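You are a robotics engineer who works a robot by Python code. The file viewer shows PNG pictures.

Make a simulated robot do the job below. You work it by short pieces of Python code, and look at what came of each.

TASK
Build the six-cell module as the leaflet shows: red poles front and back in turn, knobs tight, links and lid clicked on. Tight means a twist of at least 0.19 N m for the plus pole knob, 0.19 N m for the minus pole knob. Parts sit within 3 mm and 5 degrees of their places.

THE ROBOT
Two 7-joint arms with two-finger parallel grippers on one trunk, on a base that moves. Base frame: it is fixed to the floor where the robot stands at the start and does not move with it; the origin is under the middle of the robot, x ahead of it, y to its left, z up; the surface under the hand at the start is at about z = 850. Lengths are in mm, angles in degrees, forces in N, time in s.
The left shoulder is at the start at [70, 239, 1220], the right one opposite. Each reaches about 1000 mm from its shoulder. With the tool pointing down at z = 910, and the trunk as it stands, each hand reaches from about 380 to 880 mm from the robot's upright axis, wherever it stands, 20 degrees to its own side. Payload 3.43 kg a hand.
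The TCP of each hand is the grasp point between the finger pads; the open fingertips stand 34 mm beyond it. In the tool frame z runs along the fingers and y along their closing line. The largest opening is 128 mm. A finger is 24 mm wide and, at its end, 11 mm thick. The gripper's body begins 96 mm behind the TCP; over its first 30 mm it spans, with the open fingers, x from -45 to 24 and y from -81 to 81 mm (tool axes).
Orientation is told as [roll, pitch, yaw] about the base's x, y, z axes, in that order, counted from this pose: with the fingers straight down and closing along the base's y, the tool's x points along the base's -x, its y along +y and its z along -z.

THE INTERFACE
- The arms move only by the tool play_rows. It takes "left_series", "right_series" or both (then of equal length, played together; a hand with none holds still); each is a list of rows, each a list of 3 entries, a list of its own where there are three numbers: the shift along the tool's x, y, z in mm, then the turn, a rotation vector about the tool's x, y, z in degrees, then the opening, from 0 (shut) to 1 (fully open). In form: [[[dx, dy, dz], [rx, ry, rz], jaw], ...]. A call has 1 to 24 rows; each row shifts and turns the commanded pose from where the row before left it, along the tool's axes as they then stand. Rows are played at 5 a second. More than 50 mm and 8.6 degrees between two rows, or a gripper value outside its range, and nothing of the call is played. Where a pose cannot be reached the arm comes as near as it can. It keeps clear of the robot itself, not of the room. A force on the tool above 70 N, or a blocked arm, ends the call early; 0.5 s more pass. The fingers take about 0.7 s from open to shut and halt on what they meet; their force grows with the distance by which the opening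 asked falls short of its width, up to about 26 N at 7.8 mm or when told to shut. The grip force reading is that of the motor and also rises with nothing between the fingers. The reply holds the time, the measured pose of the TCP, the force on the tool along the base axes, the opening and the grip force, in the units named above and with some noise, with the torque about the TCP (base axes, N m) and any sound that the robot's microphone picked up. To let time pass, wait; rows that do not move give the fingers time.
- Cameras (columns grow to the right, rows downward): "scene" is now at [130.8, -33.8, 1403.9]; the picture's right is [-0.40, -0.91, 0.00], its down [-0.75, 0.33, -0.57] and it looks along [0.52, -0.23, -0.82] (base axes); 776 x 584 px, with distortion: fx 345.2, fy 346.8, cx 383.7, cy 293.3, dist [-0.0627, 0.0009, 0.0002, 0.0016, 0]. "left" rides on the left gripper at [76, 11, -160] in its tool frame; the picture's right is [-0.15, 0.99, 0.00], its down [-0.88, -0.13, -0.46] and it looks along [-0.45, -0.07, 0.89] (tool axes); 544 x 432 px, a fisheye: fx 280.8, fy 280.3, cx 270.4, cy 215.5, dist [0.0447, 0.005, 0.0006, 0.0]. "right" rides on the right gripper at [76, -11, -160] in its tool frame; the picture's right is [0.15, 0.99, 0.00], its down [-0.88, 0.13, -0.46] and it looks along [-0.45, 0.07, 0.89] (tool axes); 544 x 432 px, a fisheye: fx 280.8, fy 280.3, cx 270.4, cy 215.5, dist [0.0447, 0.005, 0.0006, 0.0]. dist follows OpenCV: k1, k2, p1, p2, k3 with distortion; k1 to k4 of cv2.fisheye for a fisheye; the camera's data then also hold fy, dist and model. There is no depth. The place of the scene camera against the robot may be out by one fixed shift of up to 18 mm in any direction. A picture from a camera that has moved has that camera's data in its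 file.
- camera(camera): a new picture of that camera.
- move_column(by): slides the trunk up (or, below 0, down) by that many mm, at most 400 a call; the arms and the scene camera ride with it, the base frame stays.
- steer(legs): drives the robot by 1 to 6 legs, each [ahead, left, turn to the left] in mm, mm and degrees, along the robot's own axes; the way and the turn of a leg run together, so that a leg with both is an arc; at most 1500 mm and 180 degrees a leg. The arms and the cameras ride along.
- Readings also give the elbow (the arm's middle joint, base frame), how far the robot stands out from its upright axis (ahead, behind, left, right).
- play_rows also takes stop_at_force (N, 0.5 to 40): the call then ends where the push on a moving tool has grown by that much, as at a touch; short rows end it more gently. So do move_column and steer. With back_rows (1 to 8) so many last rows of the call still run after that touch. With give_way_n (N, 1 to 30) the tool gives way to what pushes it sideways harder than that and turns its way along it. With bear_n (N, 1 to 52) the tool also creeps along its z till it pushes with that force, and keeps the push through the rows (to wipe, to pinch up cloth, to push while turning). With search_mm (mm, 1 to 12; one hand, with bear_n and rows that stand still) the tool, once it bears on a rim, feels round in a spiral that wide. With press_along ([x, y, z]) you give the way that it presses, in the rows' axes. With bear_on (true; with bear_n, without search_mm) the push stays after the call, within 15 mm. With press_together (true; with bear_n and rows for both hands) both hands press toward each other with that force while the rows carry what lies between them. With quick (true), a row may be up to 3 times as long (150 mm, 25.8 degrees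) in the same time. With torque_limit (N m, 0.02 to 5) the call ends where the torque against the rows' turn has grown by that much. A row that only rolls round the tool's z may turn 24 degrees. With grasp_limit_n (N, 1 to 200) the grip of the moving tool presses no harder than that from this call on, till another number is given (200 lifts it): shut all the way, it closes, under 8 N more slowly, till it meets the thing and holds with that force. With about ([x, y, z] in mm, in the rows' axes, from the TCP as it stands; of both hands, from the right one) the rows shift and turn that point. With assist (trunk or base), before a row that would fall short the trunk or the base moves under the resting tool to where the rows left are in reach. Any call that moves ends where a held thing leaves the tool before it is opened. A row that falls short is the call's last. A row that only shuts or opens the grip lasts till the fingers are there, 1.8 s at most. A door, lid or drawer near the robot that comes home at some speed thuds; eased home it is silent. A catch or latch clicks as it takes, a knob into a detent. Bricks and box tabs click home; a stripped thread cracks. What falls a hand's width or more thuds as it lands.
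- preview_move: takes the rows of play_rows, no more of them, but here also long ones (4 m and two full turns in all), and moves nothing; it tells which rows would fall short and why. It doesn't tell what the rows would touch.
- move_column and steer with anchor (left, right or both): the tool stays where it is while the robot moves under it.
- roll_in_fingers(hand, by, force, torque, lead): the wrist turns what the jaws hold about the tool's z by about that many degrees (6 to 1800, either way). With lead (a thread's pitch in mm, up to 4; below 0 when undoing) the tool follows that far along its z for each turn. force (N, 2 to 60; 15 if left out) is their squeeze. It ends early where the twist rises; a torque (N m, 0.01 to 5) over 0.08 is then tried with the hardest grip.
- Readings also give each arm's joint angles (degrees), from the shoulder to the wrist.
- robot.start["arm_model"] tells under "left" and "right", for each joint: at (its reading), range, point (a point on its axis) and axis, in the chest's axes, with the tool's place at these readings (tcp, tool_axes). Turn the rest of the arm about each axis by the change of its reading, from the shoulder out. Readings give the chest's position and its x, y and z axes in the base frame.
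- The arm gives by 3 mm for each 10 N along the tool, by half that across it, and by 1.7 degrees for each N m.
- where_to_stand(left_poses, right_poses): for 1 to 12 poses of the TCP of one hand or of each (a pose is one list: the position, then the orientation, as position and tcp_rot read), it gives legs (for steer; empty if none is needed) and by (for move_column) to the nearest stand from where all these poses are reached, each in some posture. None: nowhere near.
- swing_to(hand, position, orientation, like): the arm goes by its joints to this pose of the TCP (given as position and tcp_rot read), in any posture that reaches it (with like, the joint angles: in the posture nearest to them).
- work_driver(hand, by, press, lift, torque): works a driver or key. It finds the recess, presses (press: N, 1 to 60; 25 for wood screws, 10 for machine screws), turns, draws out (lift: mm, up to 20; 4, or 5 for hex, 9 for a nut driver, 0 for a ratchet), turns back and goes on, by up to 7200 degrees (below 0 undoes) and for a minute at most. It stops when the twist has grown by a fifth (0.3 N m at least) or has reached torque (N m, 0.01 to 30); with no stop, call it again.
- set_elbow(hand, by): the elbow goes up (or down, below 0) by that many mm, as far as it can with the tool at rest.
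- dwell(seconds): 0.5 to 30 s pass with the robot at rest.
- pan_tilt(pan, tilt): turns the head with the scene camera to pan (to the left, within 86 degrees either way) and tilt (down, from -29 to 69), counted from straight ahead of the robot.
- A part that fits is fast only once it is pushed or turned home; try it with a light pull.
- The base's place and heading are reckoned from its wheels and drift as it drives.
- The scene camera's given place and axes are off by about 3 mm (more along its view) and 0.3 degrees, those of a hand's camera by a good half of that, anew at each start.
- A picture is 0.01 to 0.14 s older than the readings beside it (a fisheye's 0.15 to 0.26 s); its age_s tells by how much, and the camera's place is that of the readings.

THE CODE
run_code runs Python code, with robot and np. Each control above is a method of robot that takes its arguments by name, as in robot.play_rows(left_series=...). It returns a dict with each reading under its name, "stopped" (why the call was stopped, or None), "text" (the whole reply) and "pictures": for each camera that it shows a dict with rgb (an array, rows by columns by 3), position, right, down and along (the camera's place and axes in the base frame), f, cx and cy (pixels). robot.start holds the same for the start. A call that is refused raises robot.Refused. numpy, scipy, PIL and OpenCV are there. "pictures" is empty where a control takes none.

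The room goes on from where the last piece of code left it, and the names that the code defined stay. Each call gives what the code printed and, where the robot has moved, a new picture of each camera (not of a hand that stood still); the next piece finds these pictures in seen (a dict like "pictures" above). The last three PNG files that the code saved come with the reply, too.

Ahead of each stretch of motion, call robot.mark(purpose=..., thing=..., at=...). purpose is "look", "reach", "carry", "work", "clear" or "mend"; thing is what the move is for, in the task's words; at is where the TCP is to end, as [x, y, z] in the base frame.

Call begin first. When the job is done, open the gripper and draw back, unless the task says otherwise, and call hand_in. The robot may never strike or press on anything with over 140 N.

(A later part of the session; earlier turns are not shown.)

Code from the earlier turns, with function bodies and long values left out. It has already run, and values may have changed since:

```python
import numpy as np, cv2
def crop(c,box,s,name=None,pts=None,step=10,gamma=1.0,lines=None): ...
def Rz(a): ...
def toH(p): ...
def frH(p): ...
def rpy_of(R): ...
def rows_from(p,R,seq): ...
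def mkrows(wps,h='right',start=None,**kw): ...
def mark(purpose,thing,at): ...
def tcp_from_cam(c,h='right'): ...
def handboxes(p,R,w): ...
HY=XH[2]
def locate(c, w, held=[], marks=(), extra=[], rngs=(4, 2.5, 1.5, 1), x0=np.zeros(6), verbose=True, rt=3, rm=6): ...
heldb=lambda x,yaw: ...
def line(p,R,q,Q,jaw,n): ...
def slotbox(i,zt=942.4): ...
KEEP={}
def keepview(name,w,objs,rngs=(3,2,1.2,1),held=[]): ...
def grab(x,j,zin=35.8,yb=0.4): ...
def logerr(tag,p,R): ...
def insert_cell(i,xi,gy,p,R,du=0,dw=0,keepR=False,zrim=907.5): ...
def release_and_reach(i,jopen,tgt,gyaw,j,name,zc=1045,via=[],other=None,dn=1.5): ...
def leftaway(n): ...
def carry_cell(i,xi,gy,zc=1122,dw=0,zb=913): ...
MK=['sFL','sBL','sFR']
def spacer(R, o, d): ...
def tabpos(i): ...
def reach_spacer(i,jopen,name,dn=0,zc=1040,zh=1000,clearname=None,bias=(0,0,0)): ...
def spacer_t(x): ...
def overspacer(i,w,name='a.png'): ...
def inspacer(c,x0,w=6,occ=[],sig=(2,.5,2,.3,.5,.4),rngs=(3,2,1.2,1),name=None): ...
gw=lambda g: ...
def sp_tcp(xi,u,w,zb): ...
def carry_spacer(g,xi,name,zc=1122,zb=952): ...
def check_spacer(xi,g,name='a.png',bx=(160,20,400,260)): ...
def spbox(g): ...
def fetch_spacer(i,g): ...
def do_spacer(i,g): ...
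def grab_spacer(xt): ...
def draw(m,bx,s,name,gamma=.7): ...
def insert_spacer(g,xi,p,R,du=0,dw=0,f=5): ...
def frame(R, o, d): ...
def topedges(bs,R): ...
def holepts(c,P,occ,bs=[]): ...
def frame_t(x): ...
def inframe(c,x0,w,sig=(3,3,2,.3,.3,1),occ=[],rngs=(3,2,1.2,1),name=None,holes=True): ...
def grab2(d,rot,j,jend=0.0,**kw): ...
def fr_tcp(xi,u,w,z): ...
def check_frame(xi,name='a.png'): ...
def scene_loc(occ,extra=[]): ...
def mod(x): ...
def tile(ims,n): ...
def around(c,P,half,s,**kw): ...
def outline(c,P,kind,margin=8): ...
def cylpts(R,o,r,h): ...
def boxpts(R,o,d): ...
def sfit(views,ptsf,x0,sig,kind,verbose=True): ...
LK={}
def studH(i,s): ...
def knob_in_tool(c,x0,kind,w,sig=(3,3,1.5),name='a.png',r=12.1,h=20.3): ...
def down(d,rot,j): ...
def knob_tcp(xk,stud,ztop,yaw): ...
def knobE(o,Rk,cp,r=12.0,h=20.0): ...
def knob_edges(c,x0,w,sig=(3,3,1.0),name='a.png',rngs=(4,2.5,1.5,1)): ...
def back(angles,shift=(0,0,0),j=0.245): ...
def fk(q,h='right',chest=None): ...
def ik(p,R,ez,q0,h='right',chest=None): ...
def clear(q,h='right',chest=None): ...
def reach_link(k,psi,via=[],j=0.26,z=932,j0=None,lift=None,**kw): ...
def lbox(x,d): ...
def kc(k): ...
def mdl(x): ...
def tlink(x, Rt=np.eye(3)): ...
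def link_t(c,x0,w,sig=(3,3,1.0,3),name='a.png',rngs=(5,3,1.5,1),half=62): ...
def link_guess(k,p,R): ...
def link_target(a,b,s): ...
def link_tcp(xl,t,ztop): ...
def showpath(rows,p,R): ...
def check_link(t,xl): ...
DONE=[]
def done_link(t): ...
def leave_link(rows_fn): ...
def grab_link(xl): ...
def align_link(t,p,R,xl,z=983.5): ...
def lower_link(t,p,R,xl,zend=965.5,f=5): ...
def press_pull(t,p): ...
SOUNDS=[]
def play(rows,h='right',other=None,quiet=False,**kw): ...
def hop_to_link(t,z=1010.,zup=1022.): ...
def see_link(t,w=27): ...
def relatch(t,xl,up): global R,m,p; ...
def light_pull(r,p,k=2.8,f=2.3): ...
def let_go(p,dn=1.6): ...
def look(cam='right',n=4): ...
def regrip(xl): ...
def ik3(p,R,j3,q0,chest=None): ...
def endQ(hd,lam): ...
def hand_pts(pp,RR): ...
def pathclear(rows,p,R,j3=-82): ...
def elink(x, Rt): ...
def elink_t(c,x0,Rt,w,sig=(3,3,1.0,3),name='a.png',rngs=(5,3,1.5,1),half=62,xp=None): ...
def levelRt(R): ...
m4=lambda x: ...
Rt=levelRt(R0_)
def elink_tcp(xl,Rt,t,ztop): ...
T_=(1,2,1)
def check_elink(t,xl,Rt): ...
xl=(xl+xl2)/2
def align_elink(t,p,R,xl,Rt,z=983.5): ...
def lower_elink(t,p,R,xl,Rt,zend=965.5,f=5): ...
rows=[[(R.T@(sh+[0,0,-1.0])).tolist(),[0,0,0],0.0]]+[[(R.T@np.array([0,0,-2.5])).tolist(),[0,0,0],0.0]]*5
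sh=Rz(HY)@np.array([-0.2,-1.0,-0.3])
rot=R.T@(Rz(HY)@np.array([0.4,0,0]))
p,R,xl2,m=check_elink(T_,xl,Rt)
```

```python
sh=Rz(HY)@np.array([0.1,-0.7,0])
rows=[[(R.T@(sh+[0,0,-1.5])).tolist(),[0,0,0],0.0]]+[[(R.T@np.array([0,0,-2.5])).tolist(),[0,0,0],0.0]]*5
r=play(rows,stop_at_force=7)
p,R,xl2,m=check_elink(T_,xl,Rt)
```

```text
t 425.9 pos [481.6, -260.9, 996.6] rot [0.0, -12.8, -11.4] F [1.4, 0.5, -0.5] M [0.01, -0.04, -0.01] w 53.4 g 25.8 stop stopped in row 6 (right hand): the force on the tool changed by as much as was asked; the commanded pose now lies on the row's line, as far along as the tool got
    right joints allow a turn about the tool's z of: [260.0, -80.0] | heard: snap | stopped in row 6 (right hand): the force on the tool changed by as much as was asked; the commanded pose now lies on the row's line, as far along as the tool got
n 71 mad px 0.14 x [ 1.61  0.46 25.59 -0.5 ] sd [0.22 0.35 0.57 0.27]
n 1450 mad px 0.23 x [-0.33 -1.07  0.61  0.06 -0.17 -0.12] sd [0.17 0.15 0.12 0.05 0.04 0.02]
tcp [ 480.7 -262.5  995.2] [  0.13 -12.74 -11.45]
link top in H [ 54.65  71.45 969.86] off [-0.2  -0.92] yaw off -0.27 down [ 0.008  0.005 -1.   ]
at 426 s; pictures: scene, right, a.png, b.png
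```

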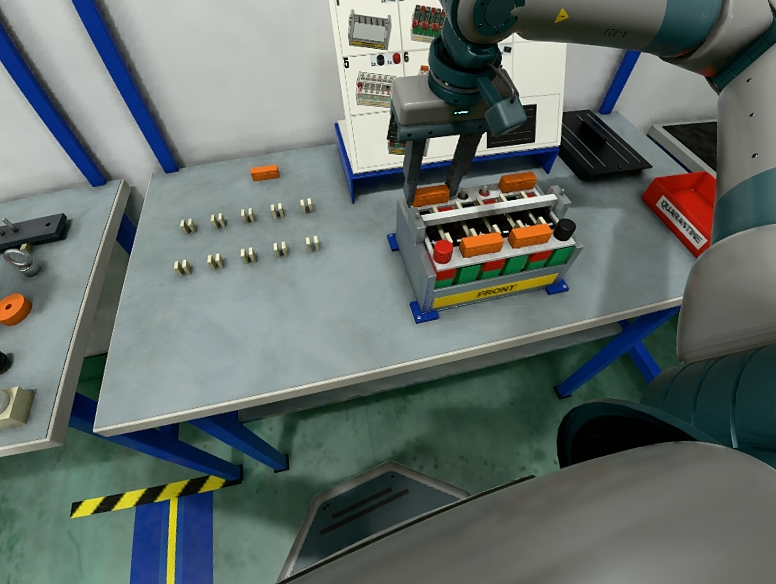

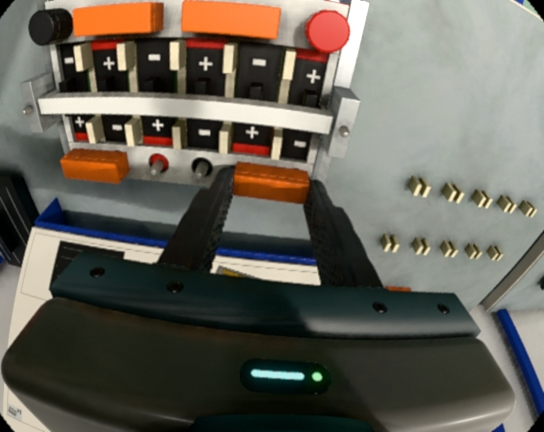

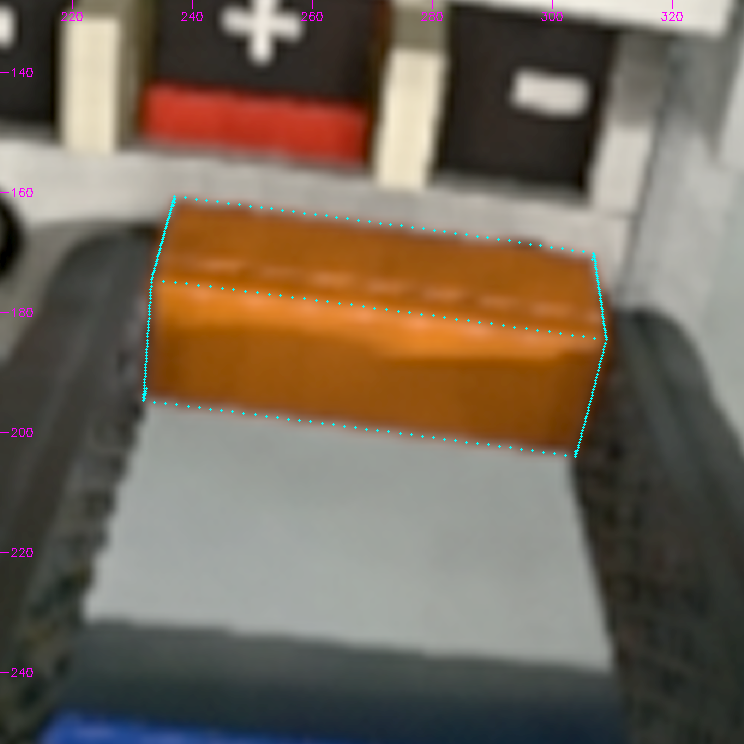

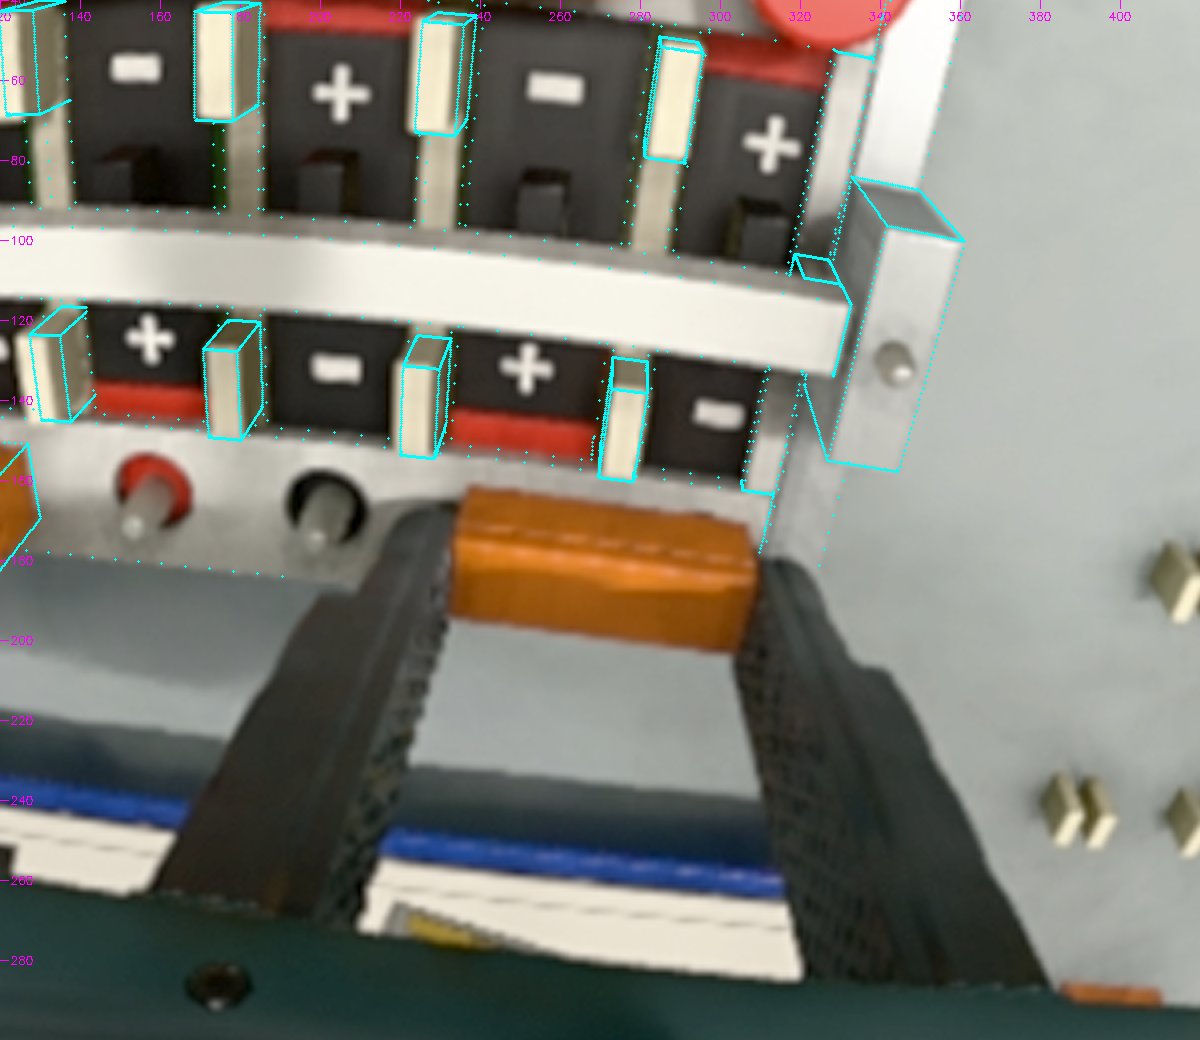

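```python
KEEP['atB12']=m['c']
def pull_and_go(r,p,R,j):
    mark('work','link',p); up=float(np.clip((r['right_wrist_force'][2]+1.8)/2.8,0.1,0.6)); u=R.T@np.array([0,0,1.])
    r=play([[(u*up).tolist(),[0,0,0],0.0]]+[[[0,0,0],[0,0,0],0.0]]*2); print(up,r.get('right_mean force'))
    if 'pop' in r['text']: return r
    mark('clear','link',p+[0,0,36]); return play([[(-u*1.2).tolist(),[0,0,0],0.0],[[0,0,0],[0,0,0],j]])
r=pull_and_go(r,p,R,0.48); print(SOUNDS[-2:])
done_link(T_)
LK['L4'][:4]=[792.8,-51.3,867.5,77.3]
L=LK['L4']; Q4=endQ(L[3],-12); hv=L[:3]-Q4[:,2]*64
c=look(); p0,R0_,m=locate(c,62,[],MK,extra=DONE,verbose=False)
wps=[(p0+[0,0,36],R0_,0.48,25),(frH([110,270,1020.]),Q4,0.5,110),(frH([285,334,965.]),Q4,0.52,30),(hv,Q4,0.52,0)]
rows=mkrows(wps,start=(p0,R0_)); pathclear(rows,p0,R0_,-90); print(robot.preview_move(right_series=rows)['text'][:300])
```

```text
t 426.6 pos [481.6, -260.9, 996.6] rot [0.0, -12.8, -11.4] F [1.6, 0.5, -2.1] M [0.01, 0.0, 0.03] w 53.4 g 26.0 stop None
    right joints allow a turn about the tool's z of: [260.0, -80.0]
0.46428571428571436 [0.98, 0.3, -0.42]
t 427.3 pos [481.8, -260.5, 995.8] rot [-0.1, -12.7, -11.4] F [-0.7, -0.2, -0.3] M [-0.01, -0.02, -0.04] w 61.4 g 0.2 stop None
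    right joints allow a turn about the tool's z of: [260.0, -80.0]
[(409.8, 'heard: snap'), (425.9, 'heard: snap')]
[  50.   71. 1008.] [  0. -13. -11.] 0.48 e 0.0 arm (325, 0, 181, 349) hand 154 [ 55. 132.  94.]
[  55.   85. 1029.] [  0. -13. -11.] 0.48 e 0.0 arm (328, 320, 186, 349) hand 159 [ 52. 130.  94.]
[  66.  123. 1028.] [  0. -12. -12.] 0.49 e 0.0 arm (308, 320, 175, 330) hand 149 [ 47. 126.  94.]
[  78.  163. 1026.] [  0. -12. -12.] 0.49 e 0.0 arm (289, 320, 164, 311) hand 139 [ 41. 122.  94.]
[  92.  202. 1023.] [  0. -12. -12.] 0.49 e 0.0 arm (273, 320, 154, 295) hand 126 [ 35. 117.  93.]
[ 112.  238. 1018.] [  0. -12. -13.] 0.5 e 0.0 arm (258, 320, 148, 281) hand 109 [ 30. 111.  93.]
[ 139.  268. 1010.] [ -0. -12. -13.] 0.5 e 0.0 arm (243, 320, 145, 268) hand 97 [ 26. 104.  93.]
[ 172.  291. 1000.] [ -0. -12. -13.] 0.51 e 0.0 arm (217, 120, 143, 256) hand 92 [22. 96. 93.]
[209. 306. 989.] [ -0. -12. -13.] 0.51 e 0.0 arm (191, 120, 144, 246) hand 96 [19. 87. 92.]
[247. 320. 977.] [ -0. -12. -13.] 0.52 e 0.0 arm (167, 120, 155, 238) hand 94 [16. 78. 91.]
[281. 331. 962.] [ -0. -12. -13.] 0.52 e 0.0 arm (147, 130, 167, 231) hand 101 [12. 68. 89.]
[299. 335. 942.] [ -0. -12. -13.] 0.52 e 0.0 arm (133, 130, 171, 224) hand 104 [10. 63. 88.]
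[306. 335. 930.] [ -0. -12. -13.] 0.52 e 0.0 arm (126, 140, 172, 220) hand 106 [10. 61. 87.]
every row is in reach
at 427 s; pictures: scene, right
```

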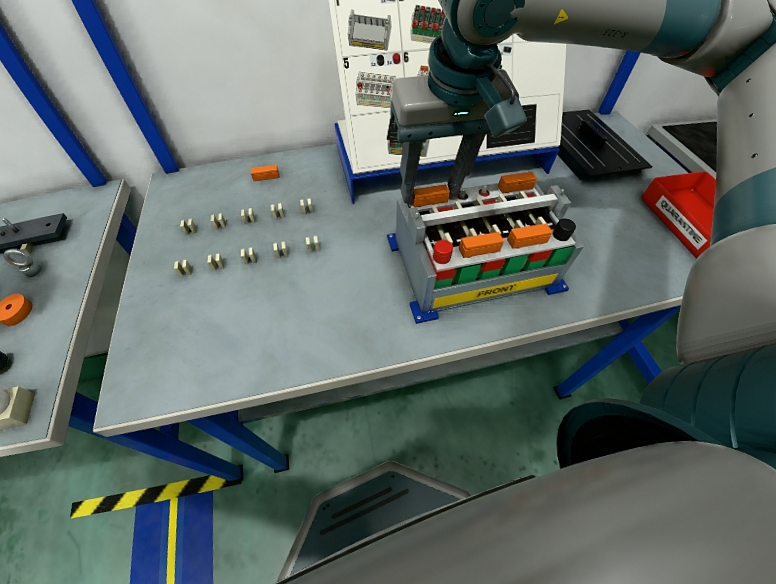

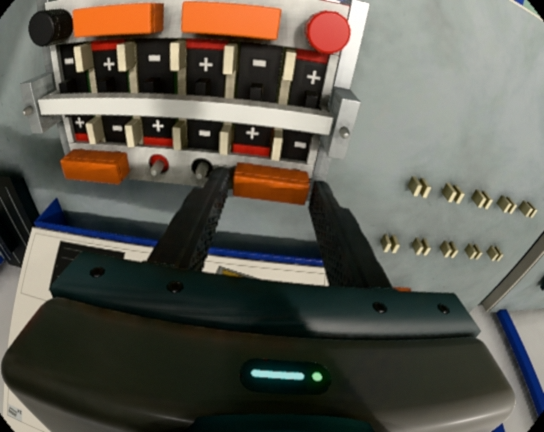

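```python
wps=[(p0+[0,0,40],R0_,0.48,18),(frH([110,270,1020.]),Q4,0.5,110),(frH([285,334,965.]),Q4,0.52,30),(hv,Q4,0.52,0)]
rows=mkrows(wps,start=(p0,R0_)); showpath(rows[:4],p0,R0_)
mark('reach','link',L[:3]-Q4[:,2]*26)
r=play(rows)
c=look(); p,R=tcp_from_cam(c); Rt=levelRt(R); x0=np.r_[R.T@(L[:3]-p),0]; print(p,rpy_of(R),x0)
xl=elink_t(c,x0,Rt,66); print(p+R@xl[:3])
```

```text
[  50.   71. 1007.] -11.0 0.48 | [  52.   76. 1030.] -11.0 0.48 | [  62.  110. 1032.] -12.0 0.48 | [  73.  147. 1029.] -12.0 0.49 | 
t 430.7 pos [781.0, -42.7, 929.7] rot [-0.1, -11.6, -12.7] F [0.5, 0.1, 0.3] M [0.0, -0.04, 0.0] w 66.4 g 0.1 stop None
    right joints allow a turn about the tool's z of: [290.0, -50.0]
[781.48575733 -44.22114564 929.41332602] [ -0.17991334 -11.54435217 -12.72726857] [ 0.04950938 -4.21386285 63.19511938  0.        ]
n 69 mad px 0.16 x [-2.23 -3.13 62.3  -0.22] sd [0.25 0.17 0.73 0.34]
[795.04124145 -50.69240674 868.83240627]
at 431 s; pictures: scene, right, a.png
```

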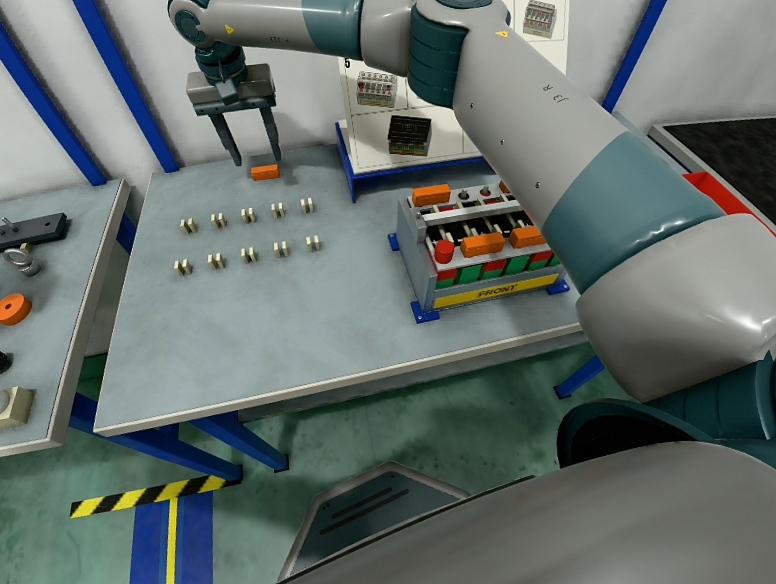

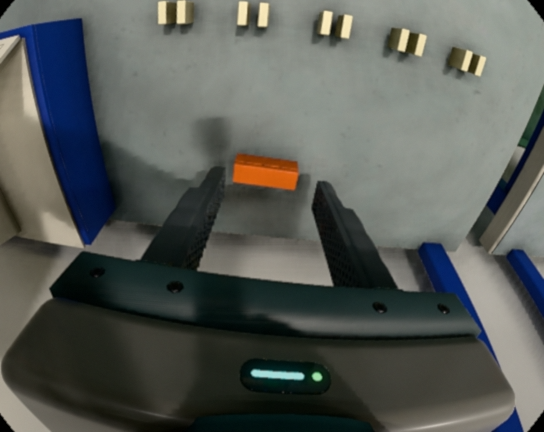

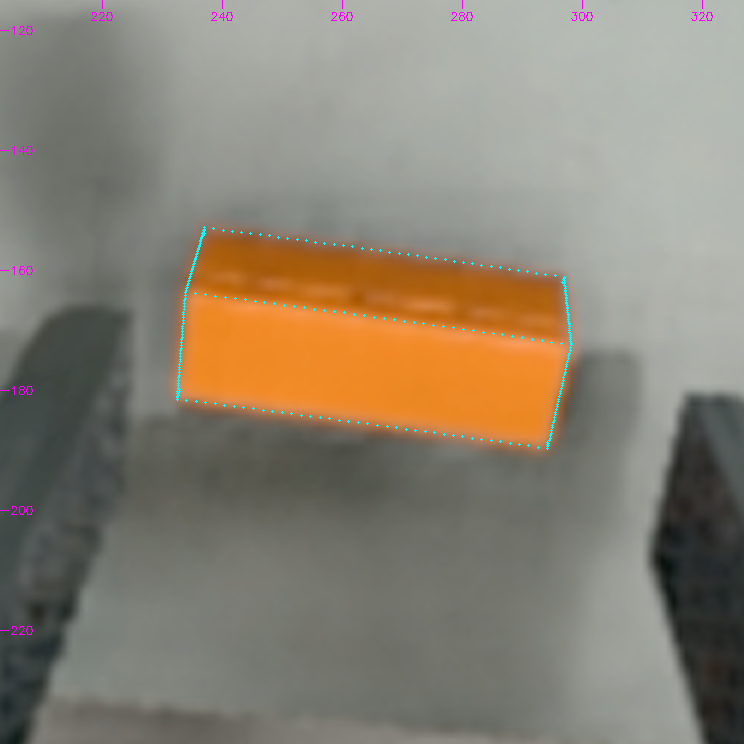

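```python
r=grab2([xl[0]+0.6,xl[1]-0.55,xl[2]-26.3],[0,0,xl[3]+0.4],0.49)
c=look(); p0,R0_=tcp_from_cam(c); Rt=levelRt(R0_); w=r['right_width']+0.8
xl=elink_t(c,[0.3,0.55,26.0,-0.4],Rt,w,sig=(2,1,1,2)); xl[1]=0.5
_lt=link_target
def link_target(a,b,s):
    cen_,hd=_lt(a,b,s)
    if (a,b,s)==(3,4,1): cen_=cen_+[-0.1,-0.75]
    return cen_,hd
T_=(3,4,1)
q,Q=elink_tcp(xl,Rt,T_,987); print(q,toH(q),rpy_of(Q))
wps=[(p0-R0_[:,2]*42,R0_,0,25),(frH([255,328,985.]),R0_,0,50),(frH([100,220,1040.]),Q,0,70),(np.array([q[0]+4,q[1]+20,1044.]),Q,0,22),(q,Q,0,0)]
rows=mkrows(wps,start=(p0,R0_)); pathclear(rows,p0,R0_,j3=-90); print(robot.preview_move(right_series=rows)['text'][:300])
```

```text
t 433.4 pos [788.7, -50.9, 895.7] rot [-0.2, -11.7, -12.7] F [-0.4, 0.1, 0.3] M [-0.02, -0.01, 0.01] w 53.1 g 25.8 stop None
    right joints allow a turn about the tool's z of: [290.0, -50.0]
n 68 mad px 0.24 x [ 0.14  0.55 25.25 -0.2 ] sd [0.31 1.   0.79 0.36]
[ 467.22133885 -333.04646446 1011.75224547] [  49.95800171   -0.80261102 1011.75224547] [ -0.33290663 -11.74835326  -9.66453944]
[313. 335. 908.] [ -0. -12. -13.] 0.0 e 0.0 arm (116, 140, 173, 214) hand 108 [ 9. 59. 86.]
[303. 335. 934.] [ -0. -12. -13.] 0.0 e 0.0 arm (128, 140, 172, 222) hand 106 [10. 62. 88.]
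[277. 331. 964.] [ -0. -12. -13.] 0.0 e 0.0 arm (149, 130, 167, 232) hand 101 [12. 69. 90.]
[244. 318. 986.] [ -0. -12. -13.] 0.0 e 0.0 arm (172, 120, 154, 242) hand 95 [16. 78. 92.]
[ 211.  297. 1001.] [ -0. -12. -12.] 0.0 e 0.0 arm (193, 110, 136, 252) hand 87 [20. 87. 93.]
[ 178.  274. 1012.] [ -0. -12. -11.] 0.0 e 0.0 arm (218, 90, 129, 263) hand 77 [24. 96. 93.]
[ 145.  251. 1024.] [ -0. -12. -11.] 0.0 e 0.0 arm (246, 80, 134, 277) hand 87 [ 28. 104.  93.]
[ 117.  222. 1033.] [ -0. -12. -10.] 0.0 e 0.0 arm (269, 320, 144, 292) hand 107 [ 32. 111.  94.]
[  95.  187. 1039.] [ -0. -12. -10.] 0.0 e 0.0 arm (286, 320, 156, 309) hand 128 [ 37. 117.  94.]
[  82.  147. 1041.] [ -0. -12. -10.] 0.0 e 0.0 arm (303, 320, 167, 325) hand 141 [ 43. 121.  94.]
[  72.  106. 1042.] [ -0. -12. -10.] 0.0 e 0.0 arm (318, 0, 176, 343) hand 151 [ 49. 124.  95.]
[  62.   66. 1043.] [ -0. -12. -10.] 0.0 e 0.0 arm (327, 0, 186, 364) hand 160 [ 55. 127.  96.]
[  52.   27. 1041.] [ -0. -12. -10.] 0.0 e 0.0 arm (335, 0, 193, 386) hand 168 [ 61. 129.  97.]
[  50.    7. 1024.] [ -0. -12. -10.] 0.0 e 0.0 arm (329, 0, 187, 394) hand 162 [ 65. 131.  96.]
[  50.   -1. 1012.] [ -0. -12. -10.] 0.0 e 0.0 arm (324, 0, 182, 396) hand 157 [ 66. 132.  96.]
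every row is in reach
at 433 s; pictures: scene, right, a.png
```

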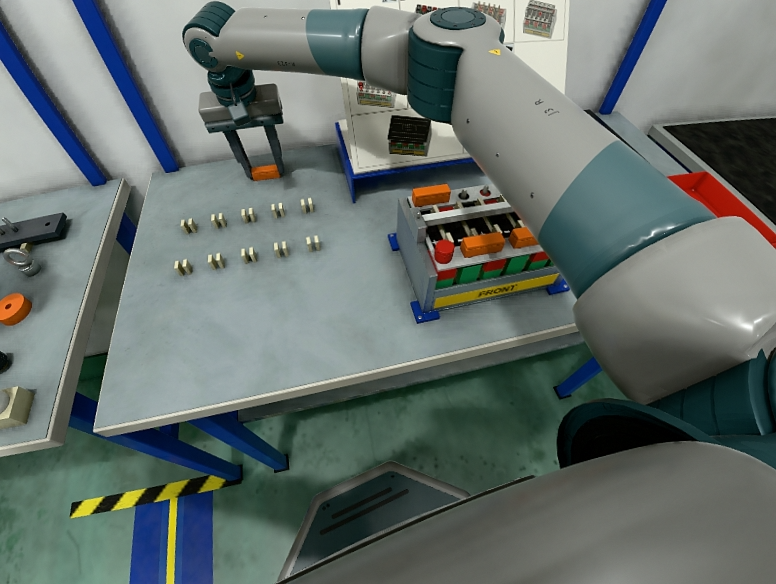

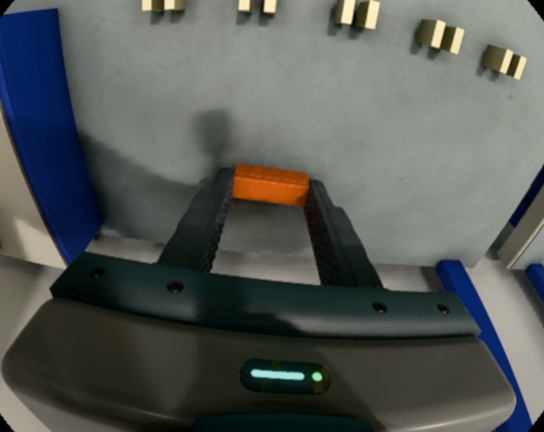

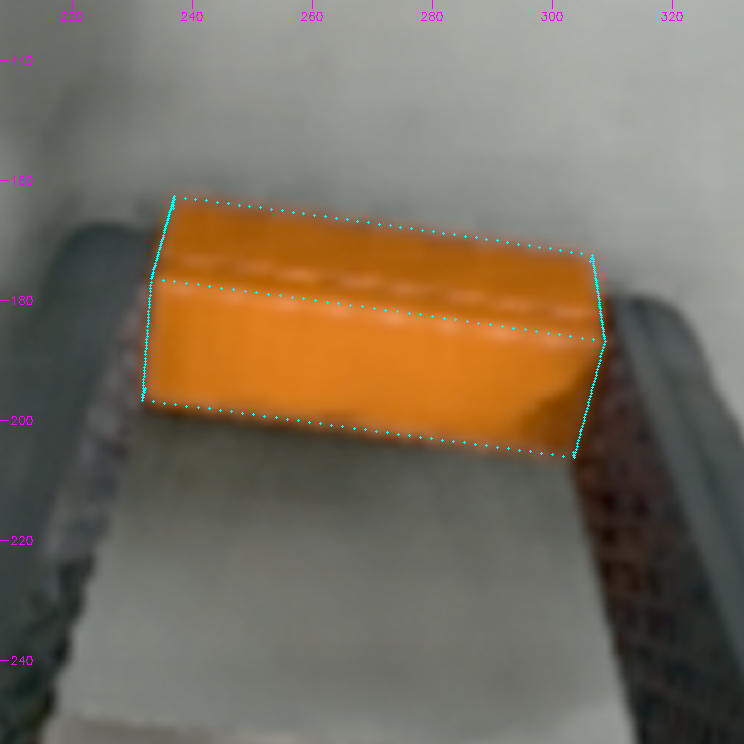

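```python
mark('carry','link',[q[0],q[1],995])
r=play(rows); print(r['right_joint angles'])
p,R,xl2,m=check_elink(T_,xl,Rt)
```

```text
t 437.7 pos [468.7, -333.5, 1010.8] rot [-0.1, -11.6, -9.6] F [0.0, -0.4, -1.6] M [-0.01, 0.01, 0.01] w 53.1 g 26.0 stop None
    right joints allow a turn about the tool's z of: [270.0, -60.0]
[104.8, 66.1, -83.2, 131.8, -83.3, 98.2, -104.5]
n 69 mad px 0.12 x [ 0.32  0.52 25.33 -0.1 ] sd [0.24 0.48 0.59 0.31]
n 1517 mad px 0.27 x [-1.68 -1.87  0.18  0.01 -0.02 -0.07] sd [0.19 0.17 0.09 0.05 0.04 0.03]
{'sFL': [-0.1, -0.7]}
tcp [ 467.6 -336.6 1009.7] [ -0.06 -11.57  -9.69]
link top in H [ 55.71  -3.74 984.86] off [ 0.75 -3.35] yaw off -0.89 down [-0.002  0.005 -1.   ]
at 438 s; pictures: scene, right, a.png, b.png
```

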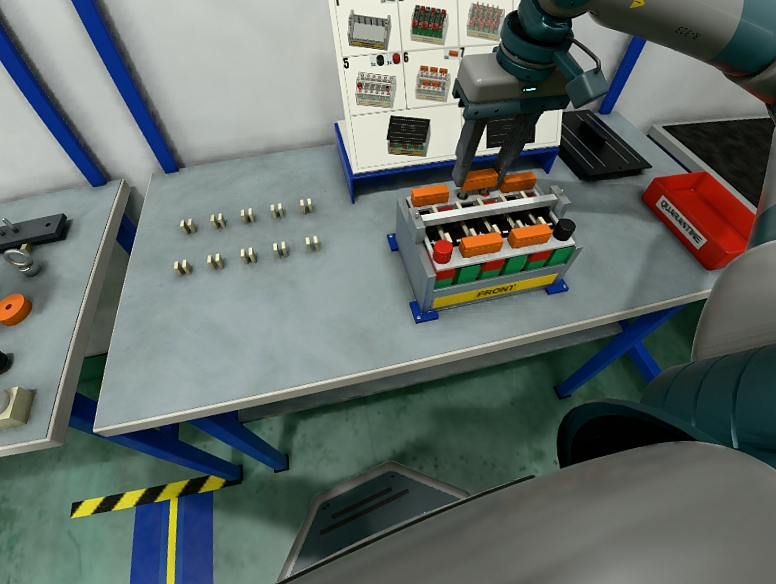

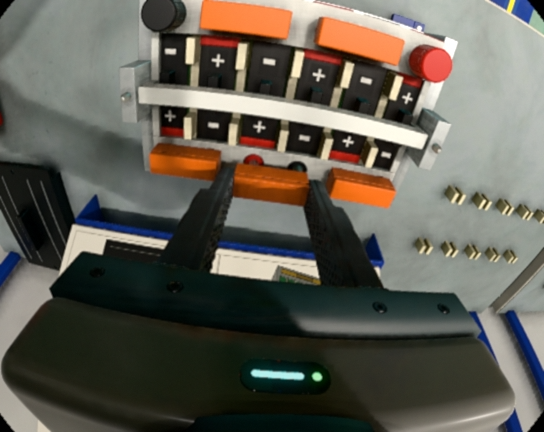

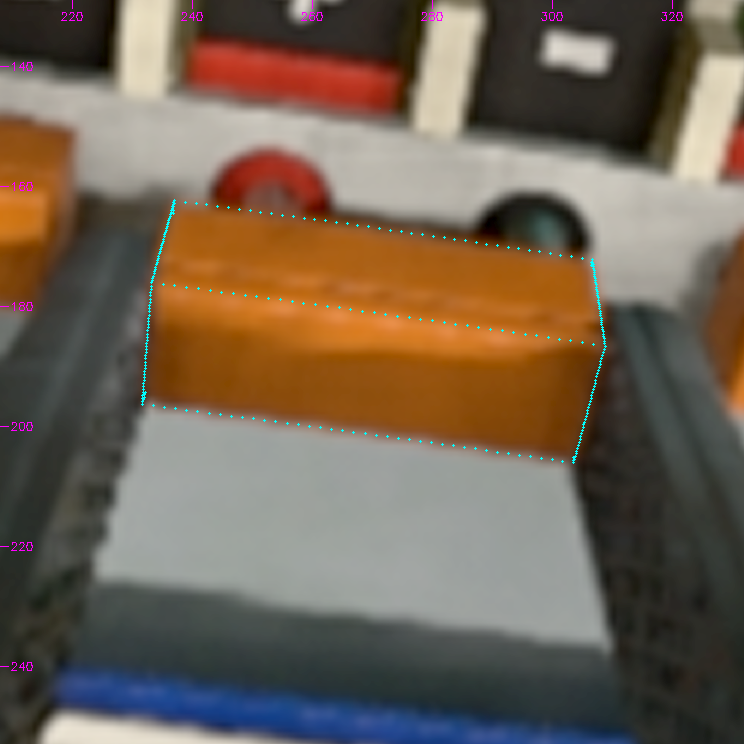

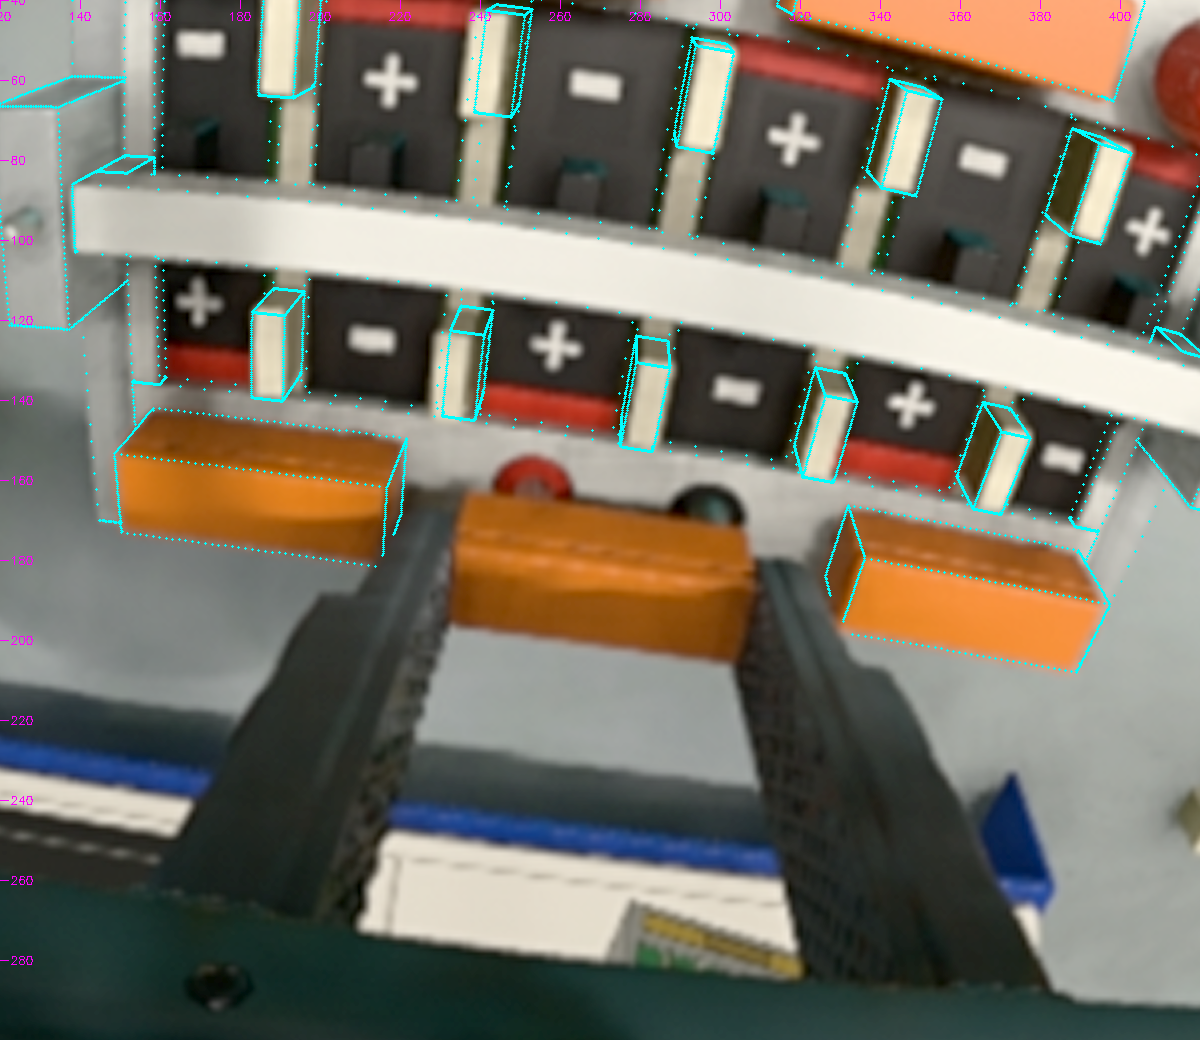

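```python
KEEP['overB34']=m['c']
xl=(xl+xl2)/2
p,R,xl2,m=align_elink(T_,p,R,xl,Rt,z=983)
```

```text
t 438.5 pos [468.3, -330.9, 1009.0] rot [-0.1, -12.0, -9.6] F [-0.3, -0.3, -1.0] M [-0.02, 0.0, 0.02] w 53.1 g 25.6 stop None
    right joints allow a turn about the tool's z of: [270.0, -60.0]
n 69 mad px 0.13 x [ 0.3   0.55 25.37 -0.09] sd [0.24 0.52 0.59 0.31]
n 1486 mad px 0.26 x [-1.83  1.   -1.19 -0.3  -0.2  -0.22] sd [0.19 0.17 0.09 0.05 0.04 0.02]
{'sFL': [0.1, -0.5]}
tcp [ 467.3 -333.9 1008.1] [ -0.1  -11.68  -9.69]
link top in H [ 55.02  -1.07 983.2 ] off [ 0.06 -0.68] yaw off -0.9 down [-0.     0.004 -1.   ]
at 438 s; pictures: scene, a.png, b.png
```

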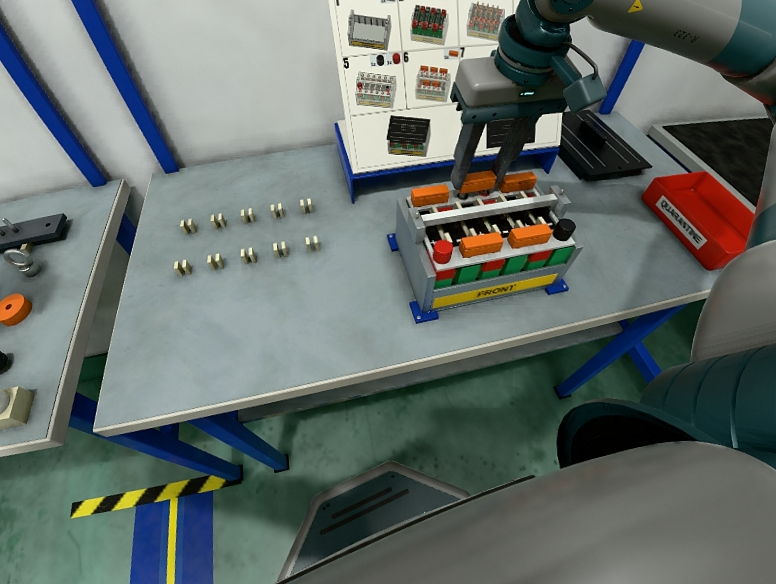

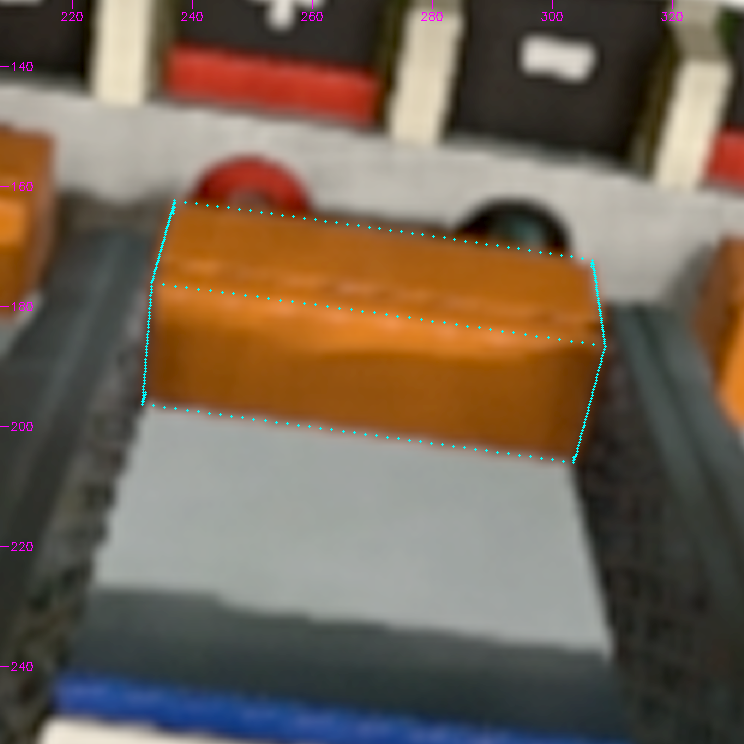

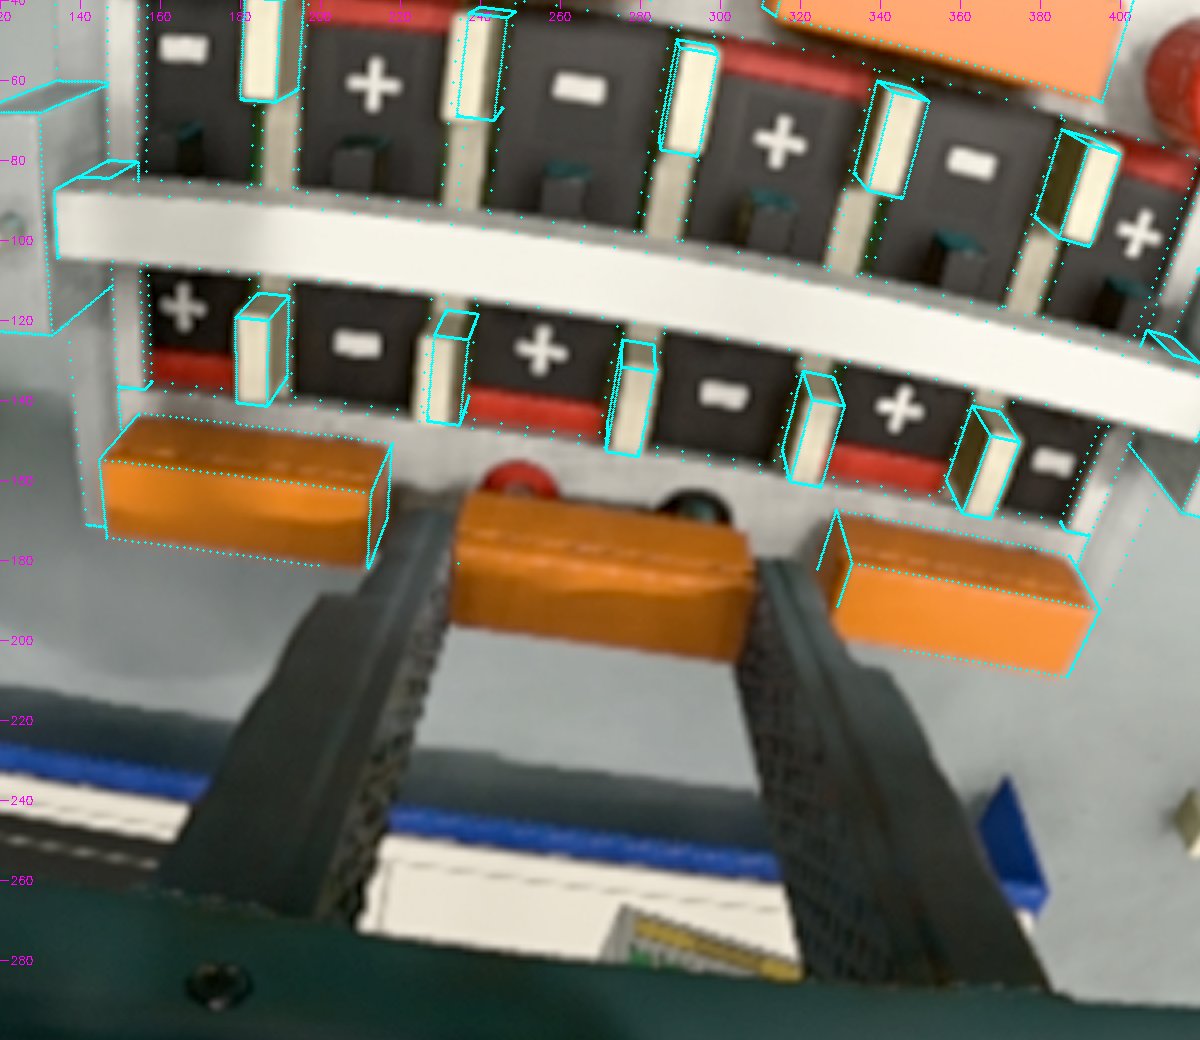

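```python
sh=Rz(HY)@np.array([-0.1,0.15,0])
rows=[[(R.T@(sh+[0,0,-2.0])).tolist(),[0,0,0],0.0]]+[[(R.T@np.array([0,0,-2.6])).tolist(),[0,0,0],0.0]]*6
r=play(rows,stop_at_force=6.5)
p,R,xl2,m=check_elink(T_,xl,Rt)
```

```text
t 440.6 pos [467.0, -332.5, 996.3] rot [-0.2, -12.0, -9.6] F [1.7, 0.7, 0.9] M [0.0, -0.03, 0.02] w 53.1 g 25.8 stop stopped in row 7 (right hand): the force on the tool changed by as much as was asked; the commanded pose now lies on the row's line, as far along as the tool got
    right joints allow a turn about the tool's z of: [270.0, -60.0] | heard: snap | stopped in row 7 (right hand): the force on the tool changed by as much as was asked; the commanded pose now lies on the row's line, as far along as the tool got
n 69 mad px 0.15 x [ 0.18  0.53 25.56  0.02] sd [0.23 0.73 0.58 0.29]
n 1562 mad px 0.27 x [-1.03 -1.72 -0.69 -0.02 -0.04 -0.09] sd [0.17 0.14 0.07 0.05 0.04 0.02]
{'sFL': [-0.1, -0.7]}
tcp [ 467.  -333.2  994.1] [ -0.22 -11.95  -9.61]
link top in H [ 54.91  -0.52 969.02] off [-0.05 -0.13] yaw off -0.96 down [ 0.004  0.001 -1.   ]
at 441 s; pictures: scene, right, a.png, b.png
```

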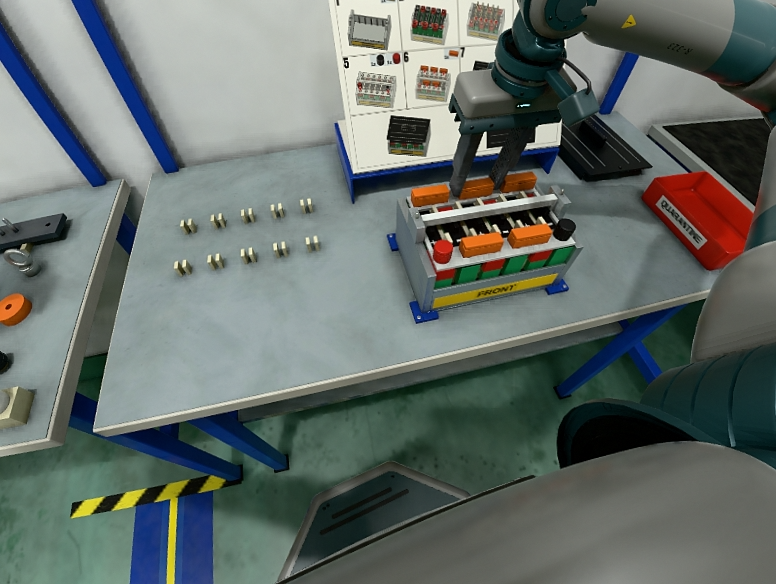

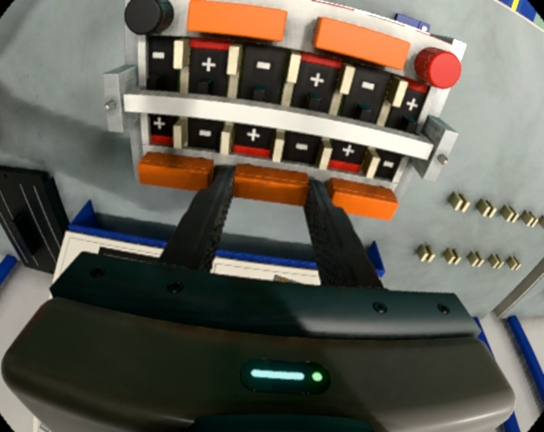

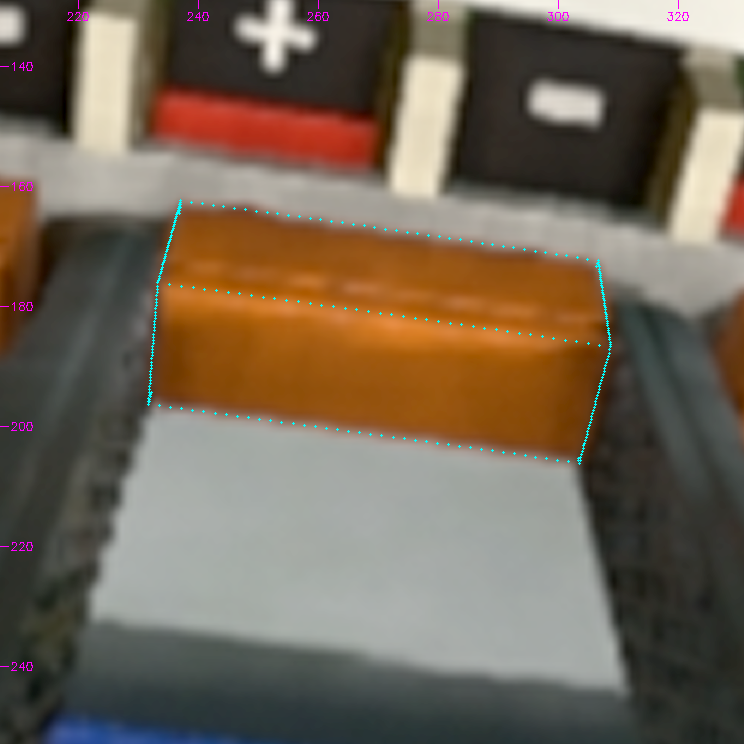

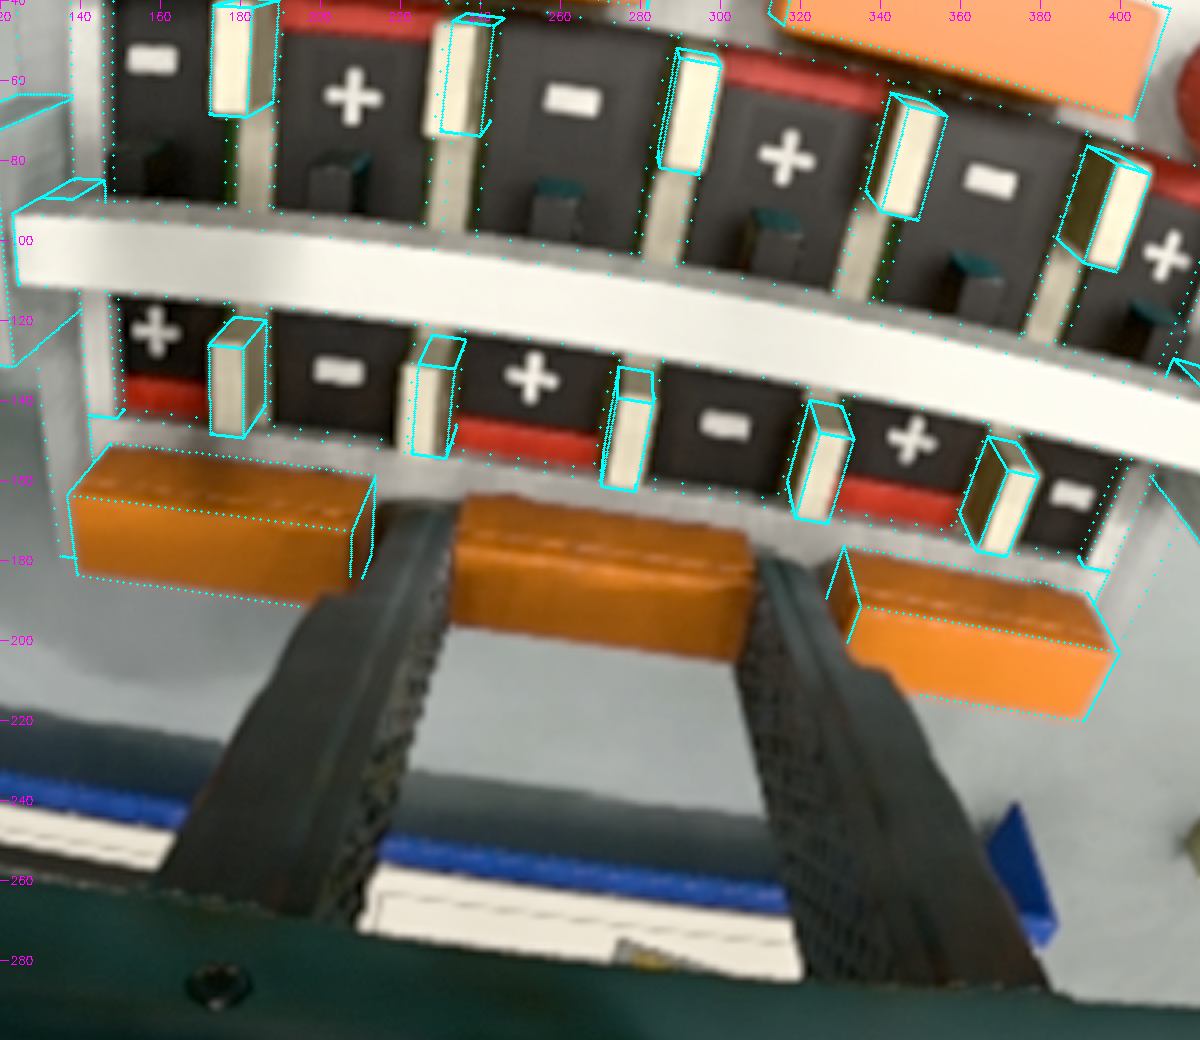

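```python
KEEP['atB34']=m['c']
mark('work','link',p); u=R.T@np.array([0,0,1.])
r=play([[(u*0.8).tolist(),[0,0,0],0.0]]+[[[0,0,0],[0,0,0],0.0]]*3); print(r.get('right_mean force'))
if 'pop' not in r['text']:
    mark('clear','link',p+[0,0,40]); r=play([[(-u*1.0).tolist(),[0,0,0],0.0],[[0,0,0],[0,0,0],0.465]]); done_link(T_)
print(SOUNDS[-3:])
c=look(n=6); p0,R0_,m=locate(c,60,[],MK,extra=DONE); KEEP['links']=m['c']; occL=handboxes(p0,R0_,60)
Sl=scene_loc(occL,DONE); KEEP['sceneL']=Sl
crop(Sl,(545,95,685,195),9,name='a.png',gamma=.5)
crop(m['c'],(0,150,110,290),8,name='b.png',gamma=.5)
crop(Sl,(380,40,550,160),8,name='c.png',gamma=.6)
```

```text
t 441.5 pos [467.0, -332.5, 996.3] rot [-0.2, -12.0, -9.6] F [2.0, 0.1, -0.5] M [0.02, -0.03, 0.0] w 53.1 g 25.8 stop None
    right joints allow a turn about the tool's z of: [270.0, -60.0]
[1.22, 0.61, -0.56]
t 442.2 pos [467.0, -332.0, 996.6] rot [-0.2, -11.9, -9.6] F [-1.4, 0.7, -0.1] M [0.0, 0.01, 0.01] w 59.2 g 0.0 stop None
    right joints allow a turn about the tool's z of: [270.0, -60.0]
[(409.8, 'heard: snap'), (425.9, 'heard: snap'), (440.6, 'heard: snap')]
n 1668 mad px 0.29 x [-1.55 -2.06  0.38  0.17 -0.15 -0.06] sd [0.16 0.14 0.07 0.04 0.04 0.02]
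{'sFL': [-0.0, -0.6]}
n 1039 mad px 0.25 x [-0.22  0.48 -0.33 -0.05 -0.04  0.04] sd [0.41 0.41 0.34 0.05 0.05 0.03]
at 442 s; pictures: scene, right, a.png, b.png, c.png
```

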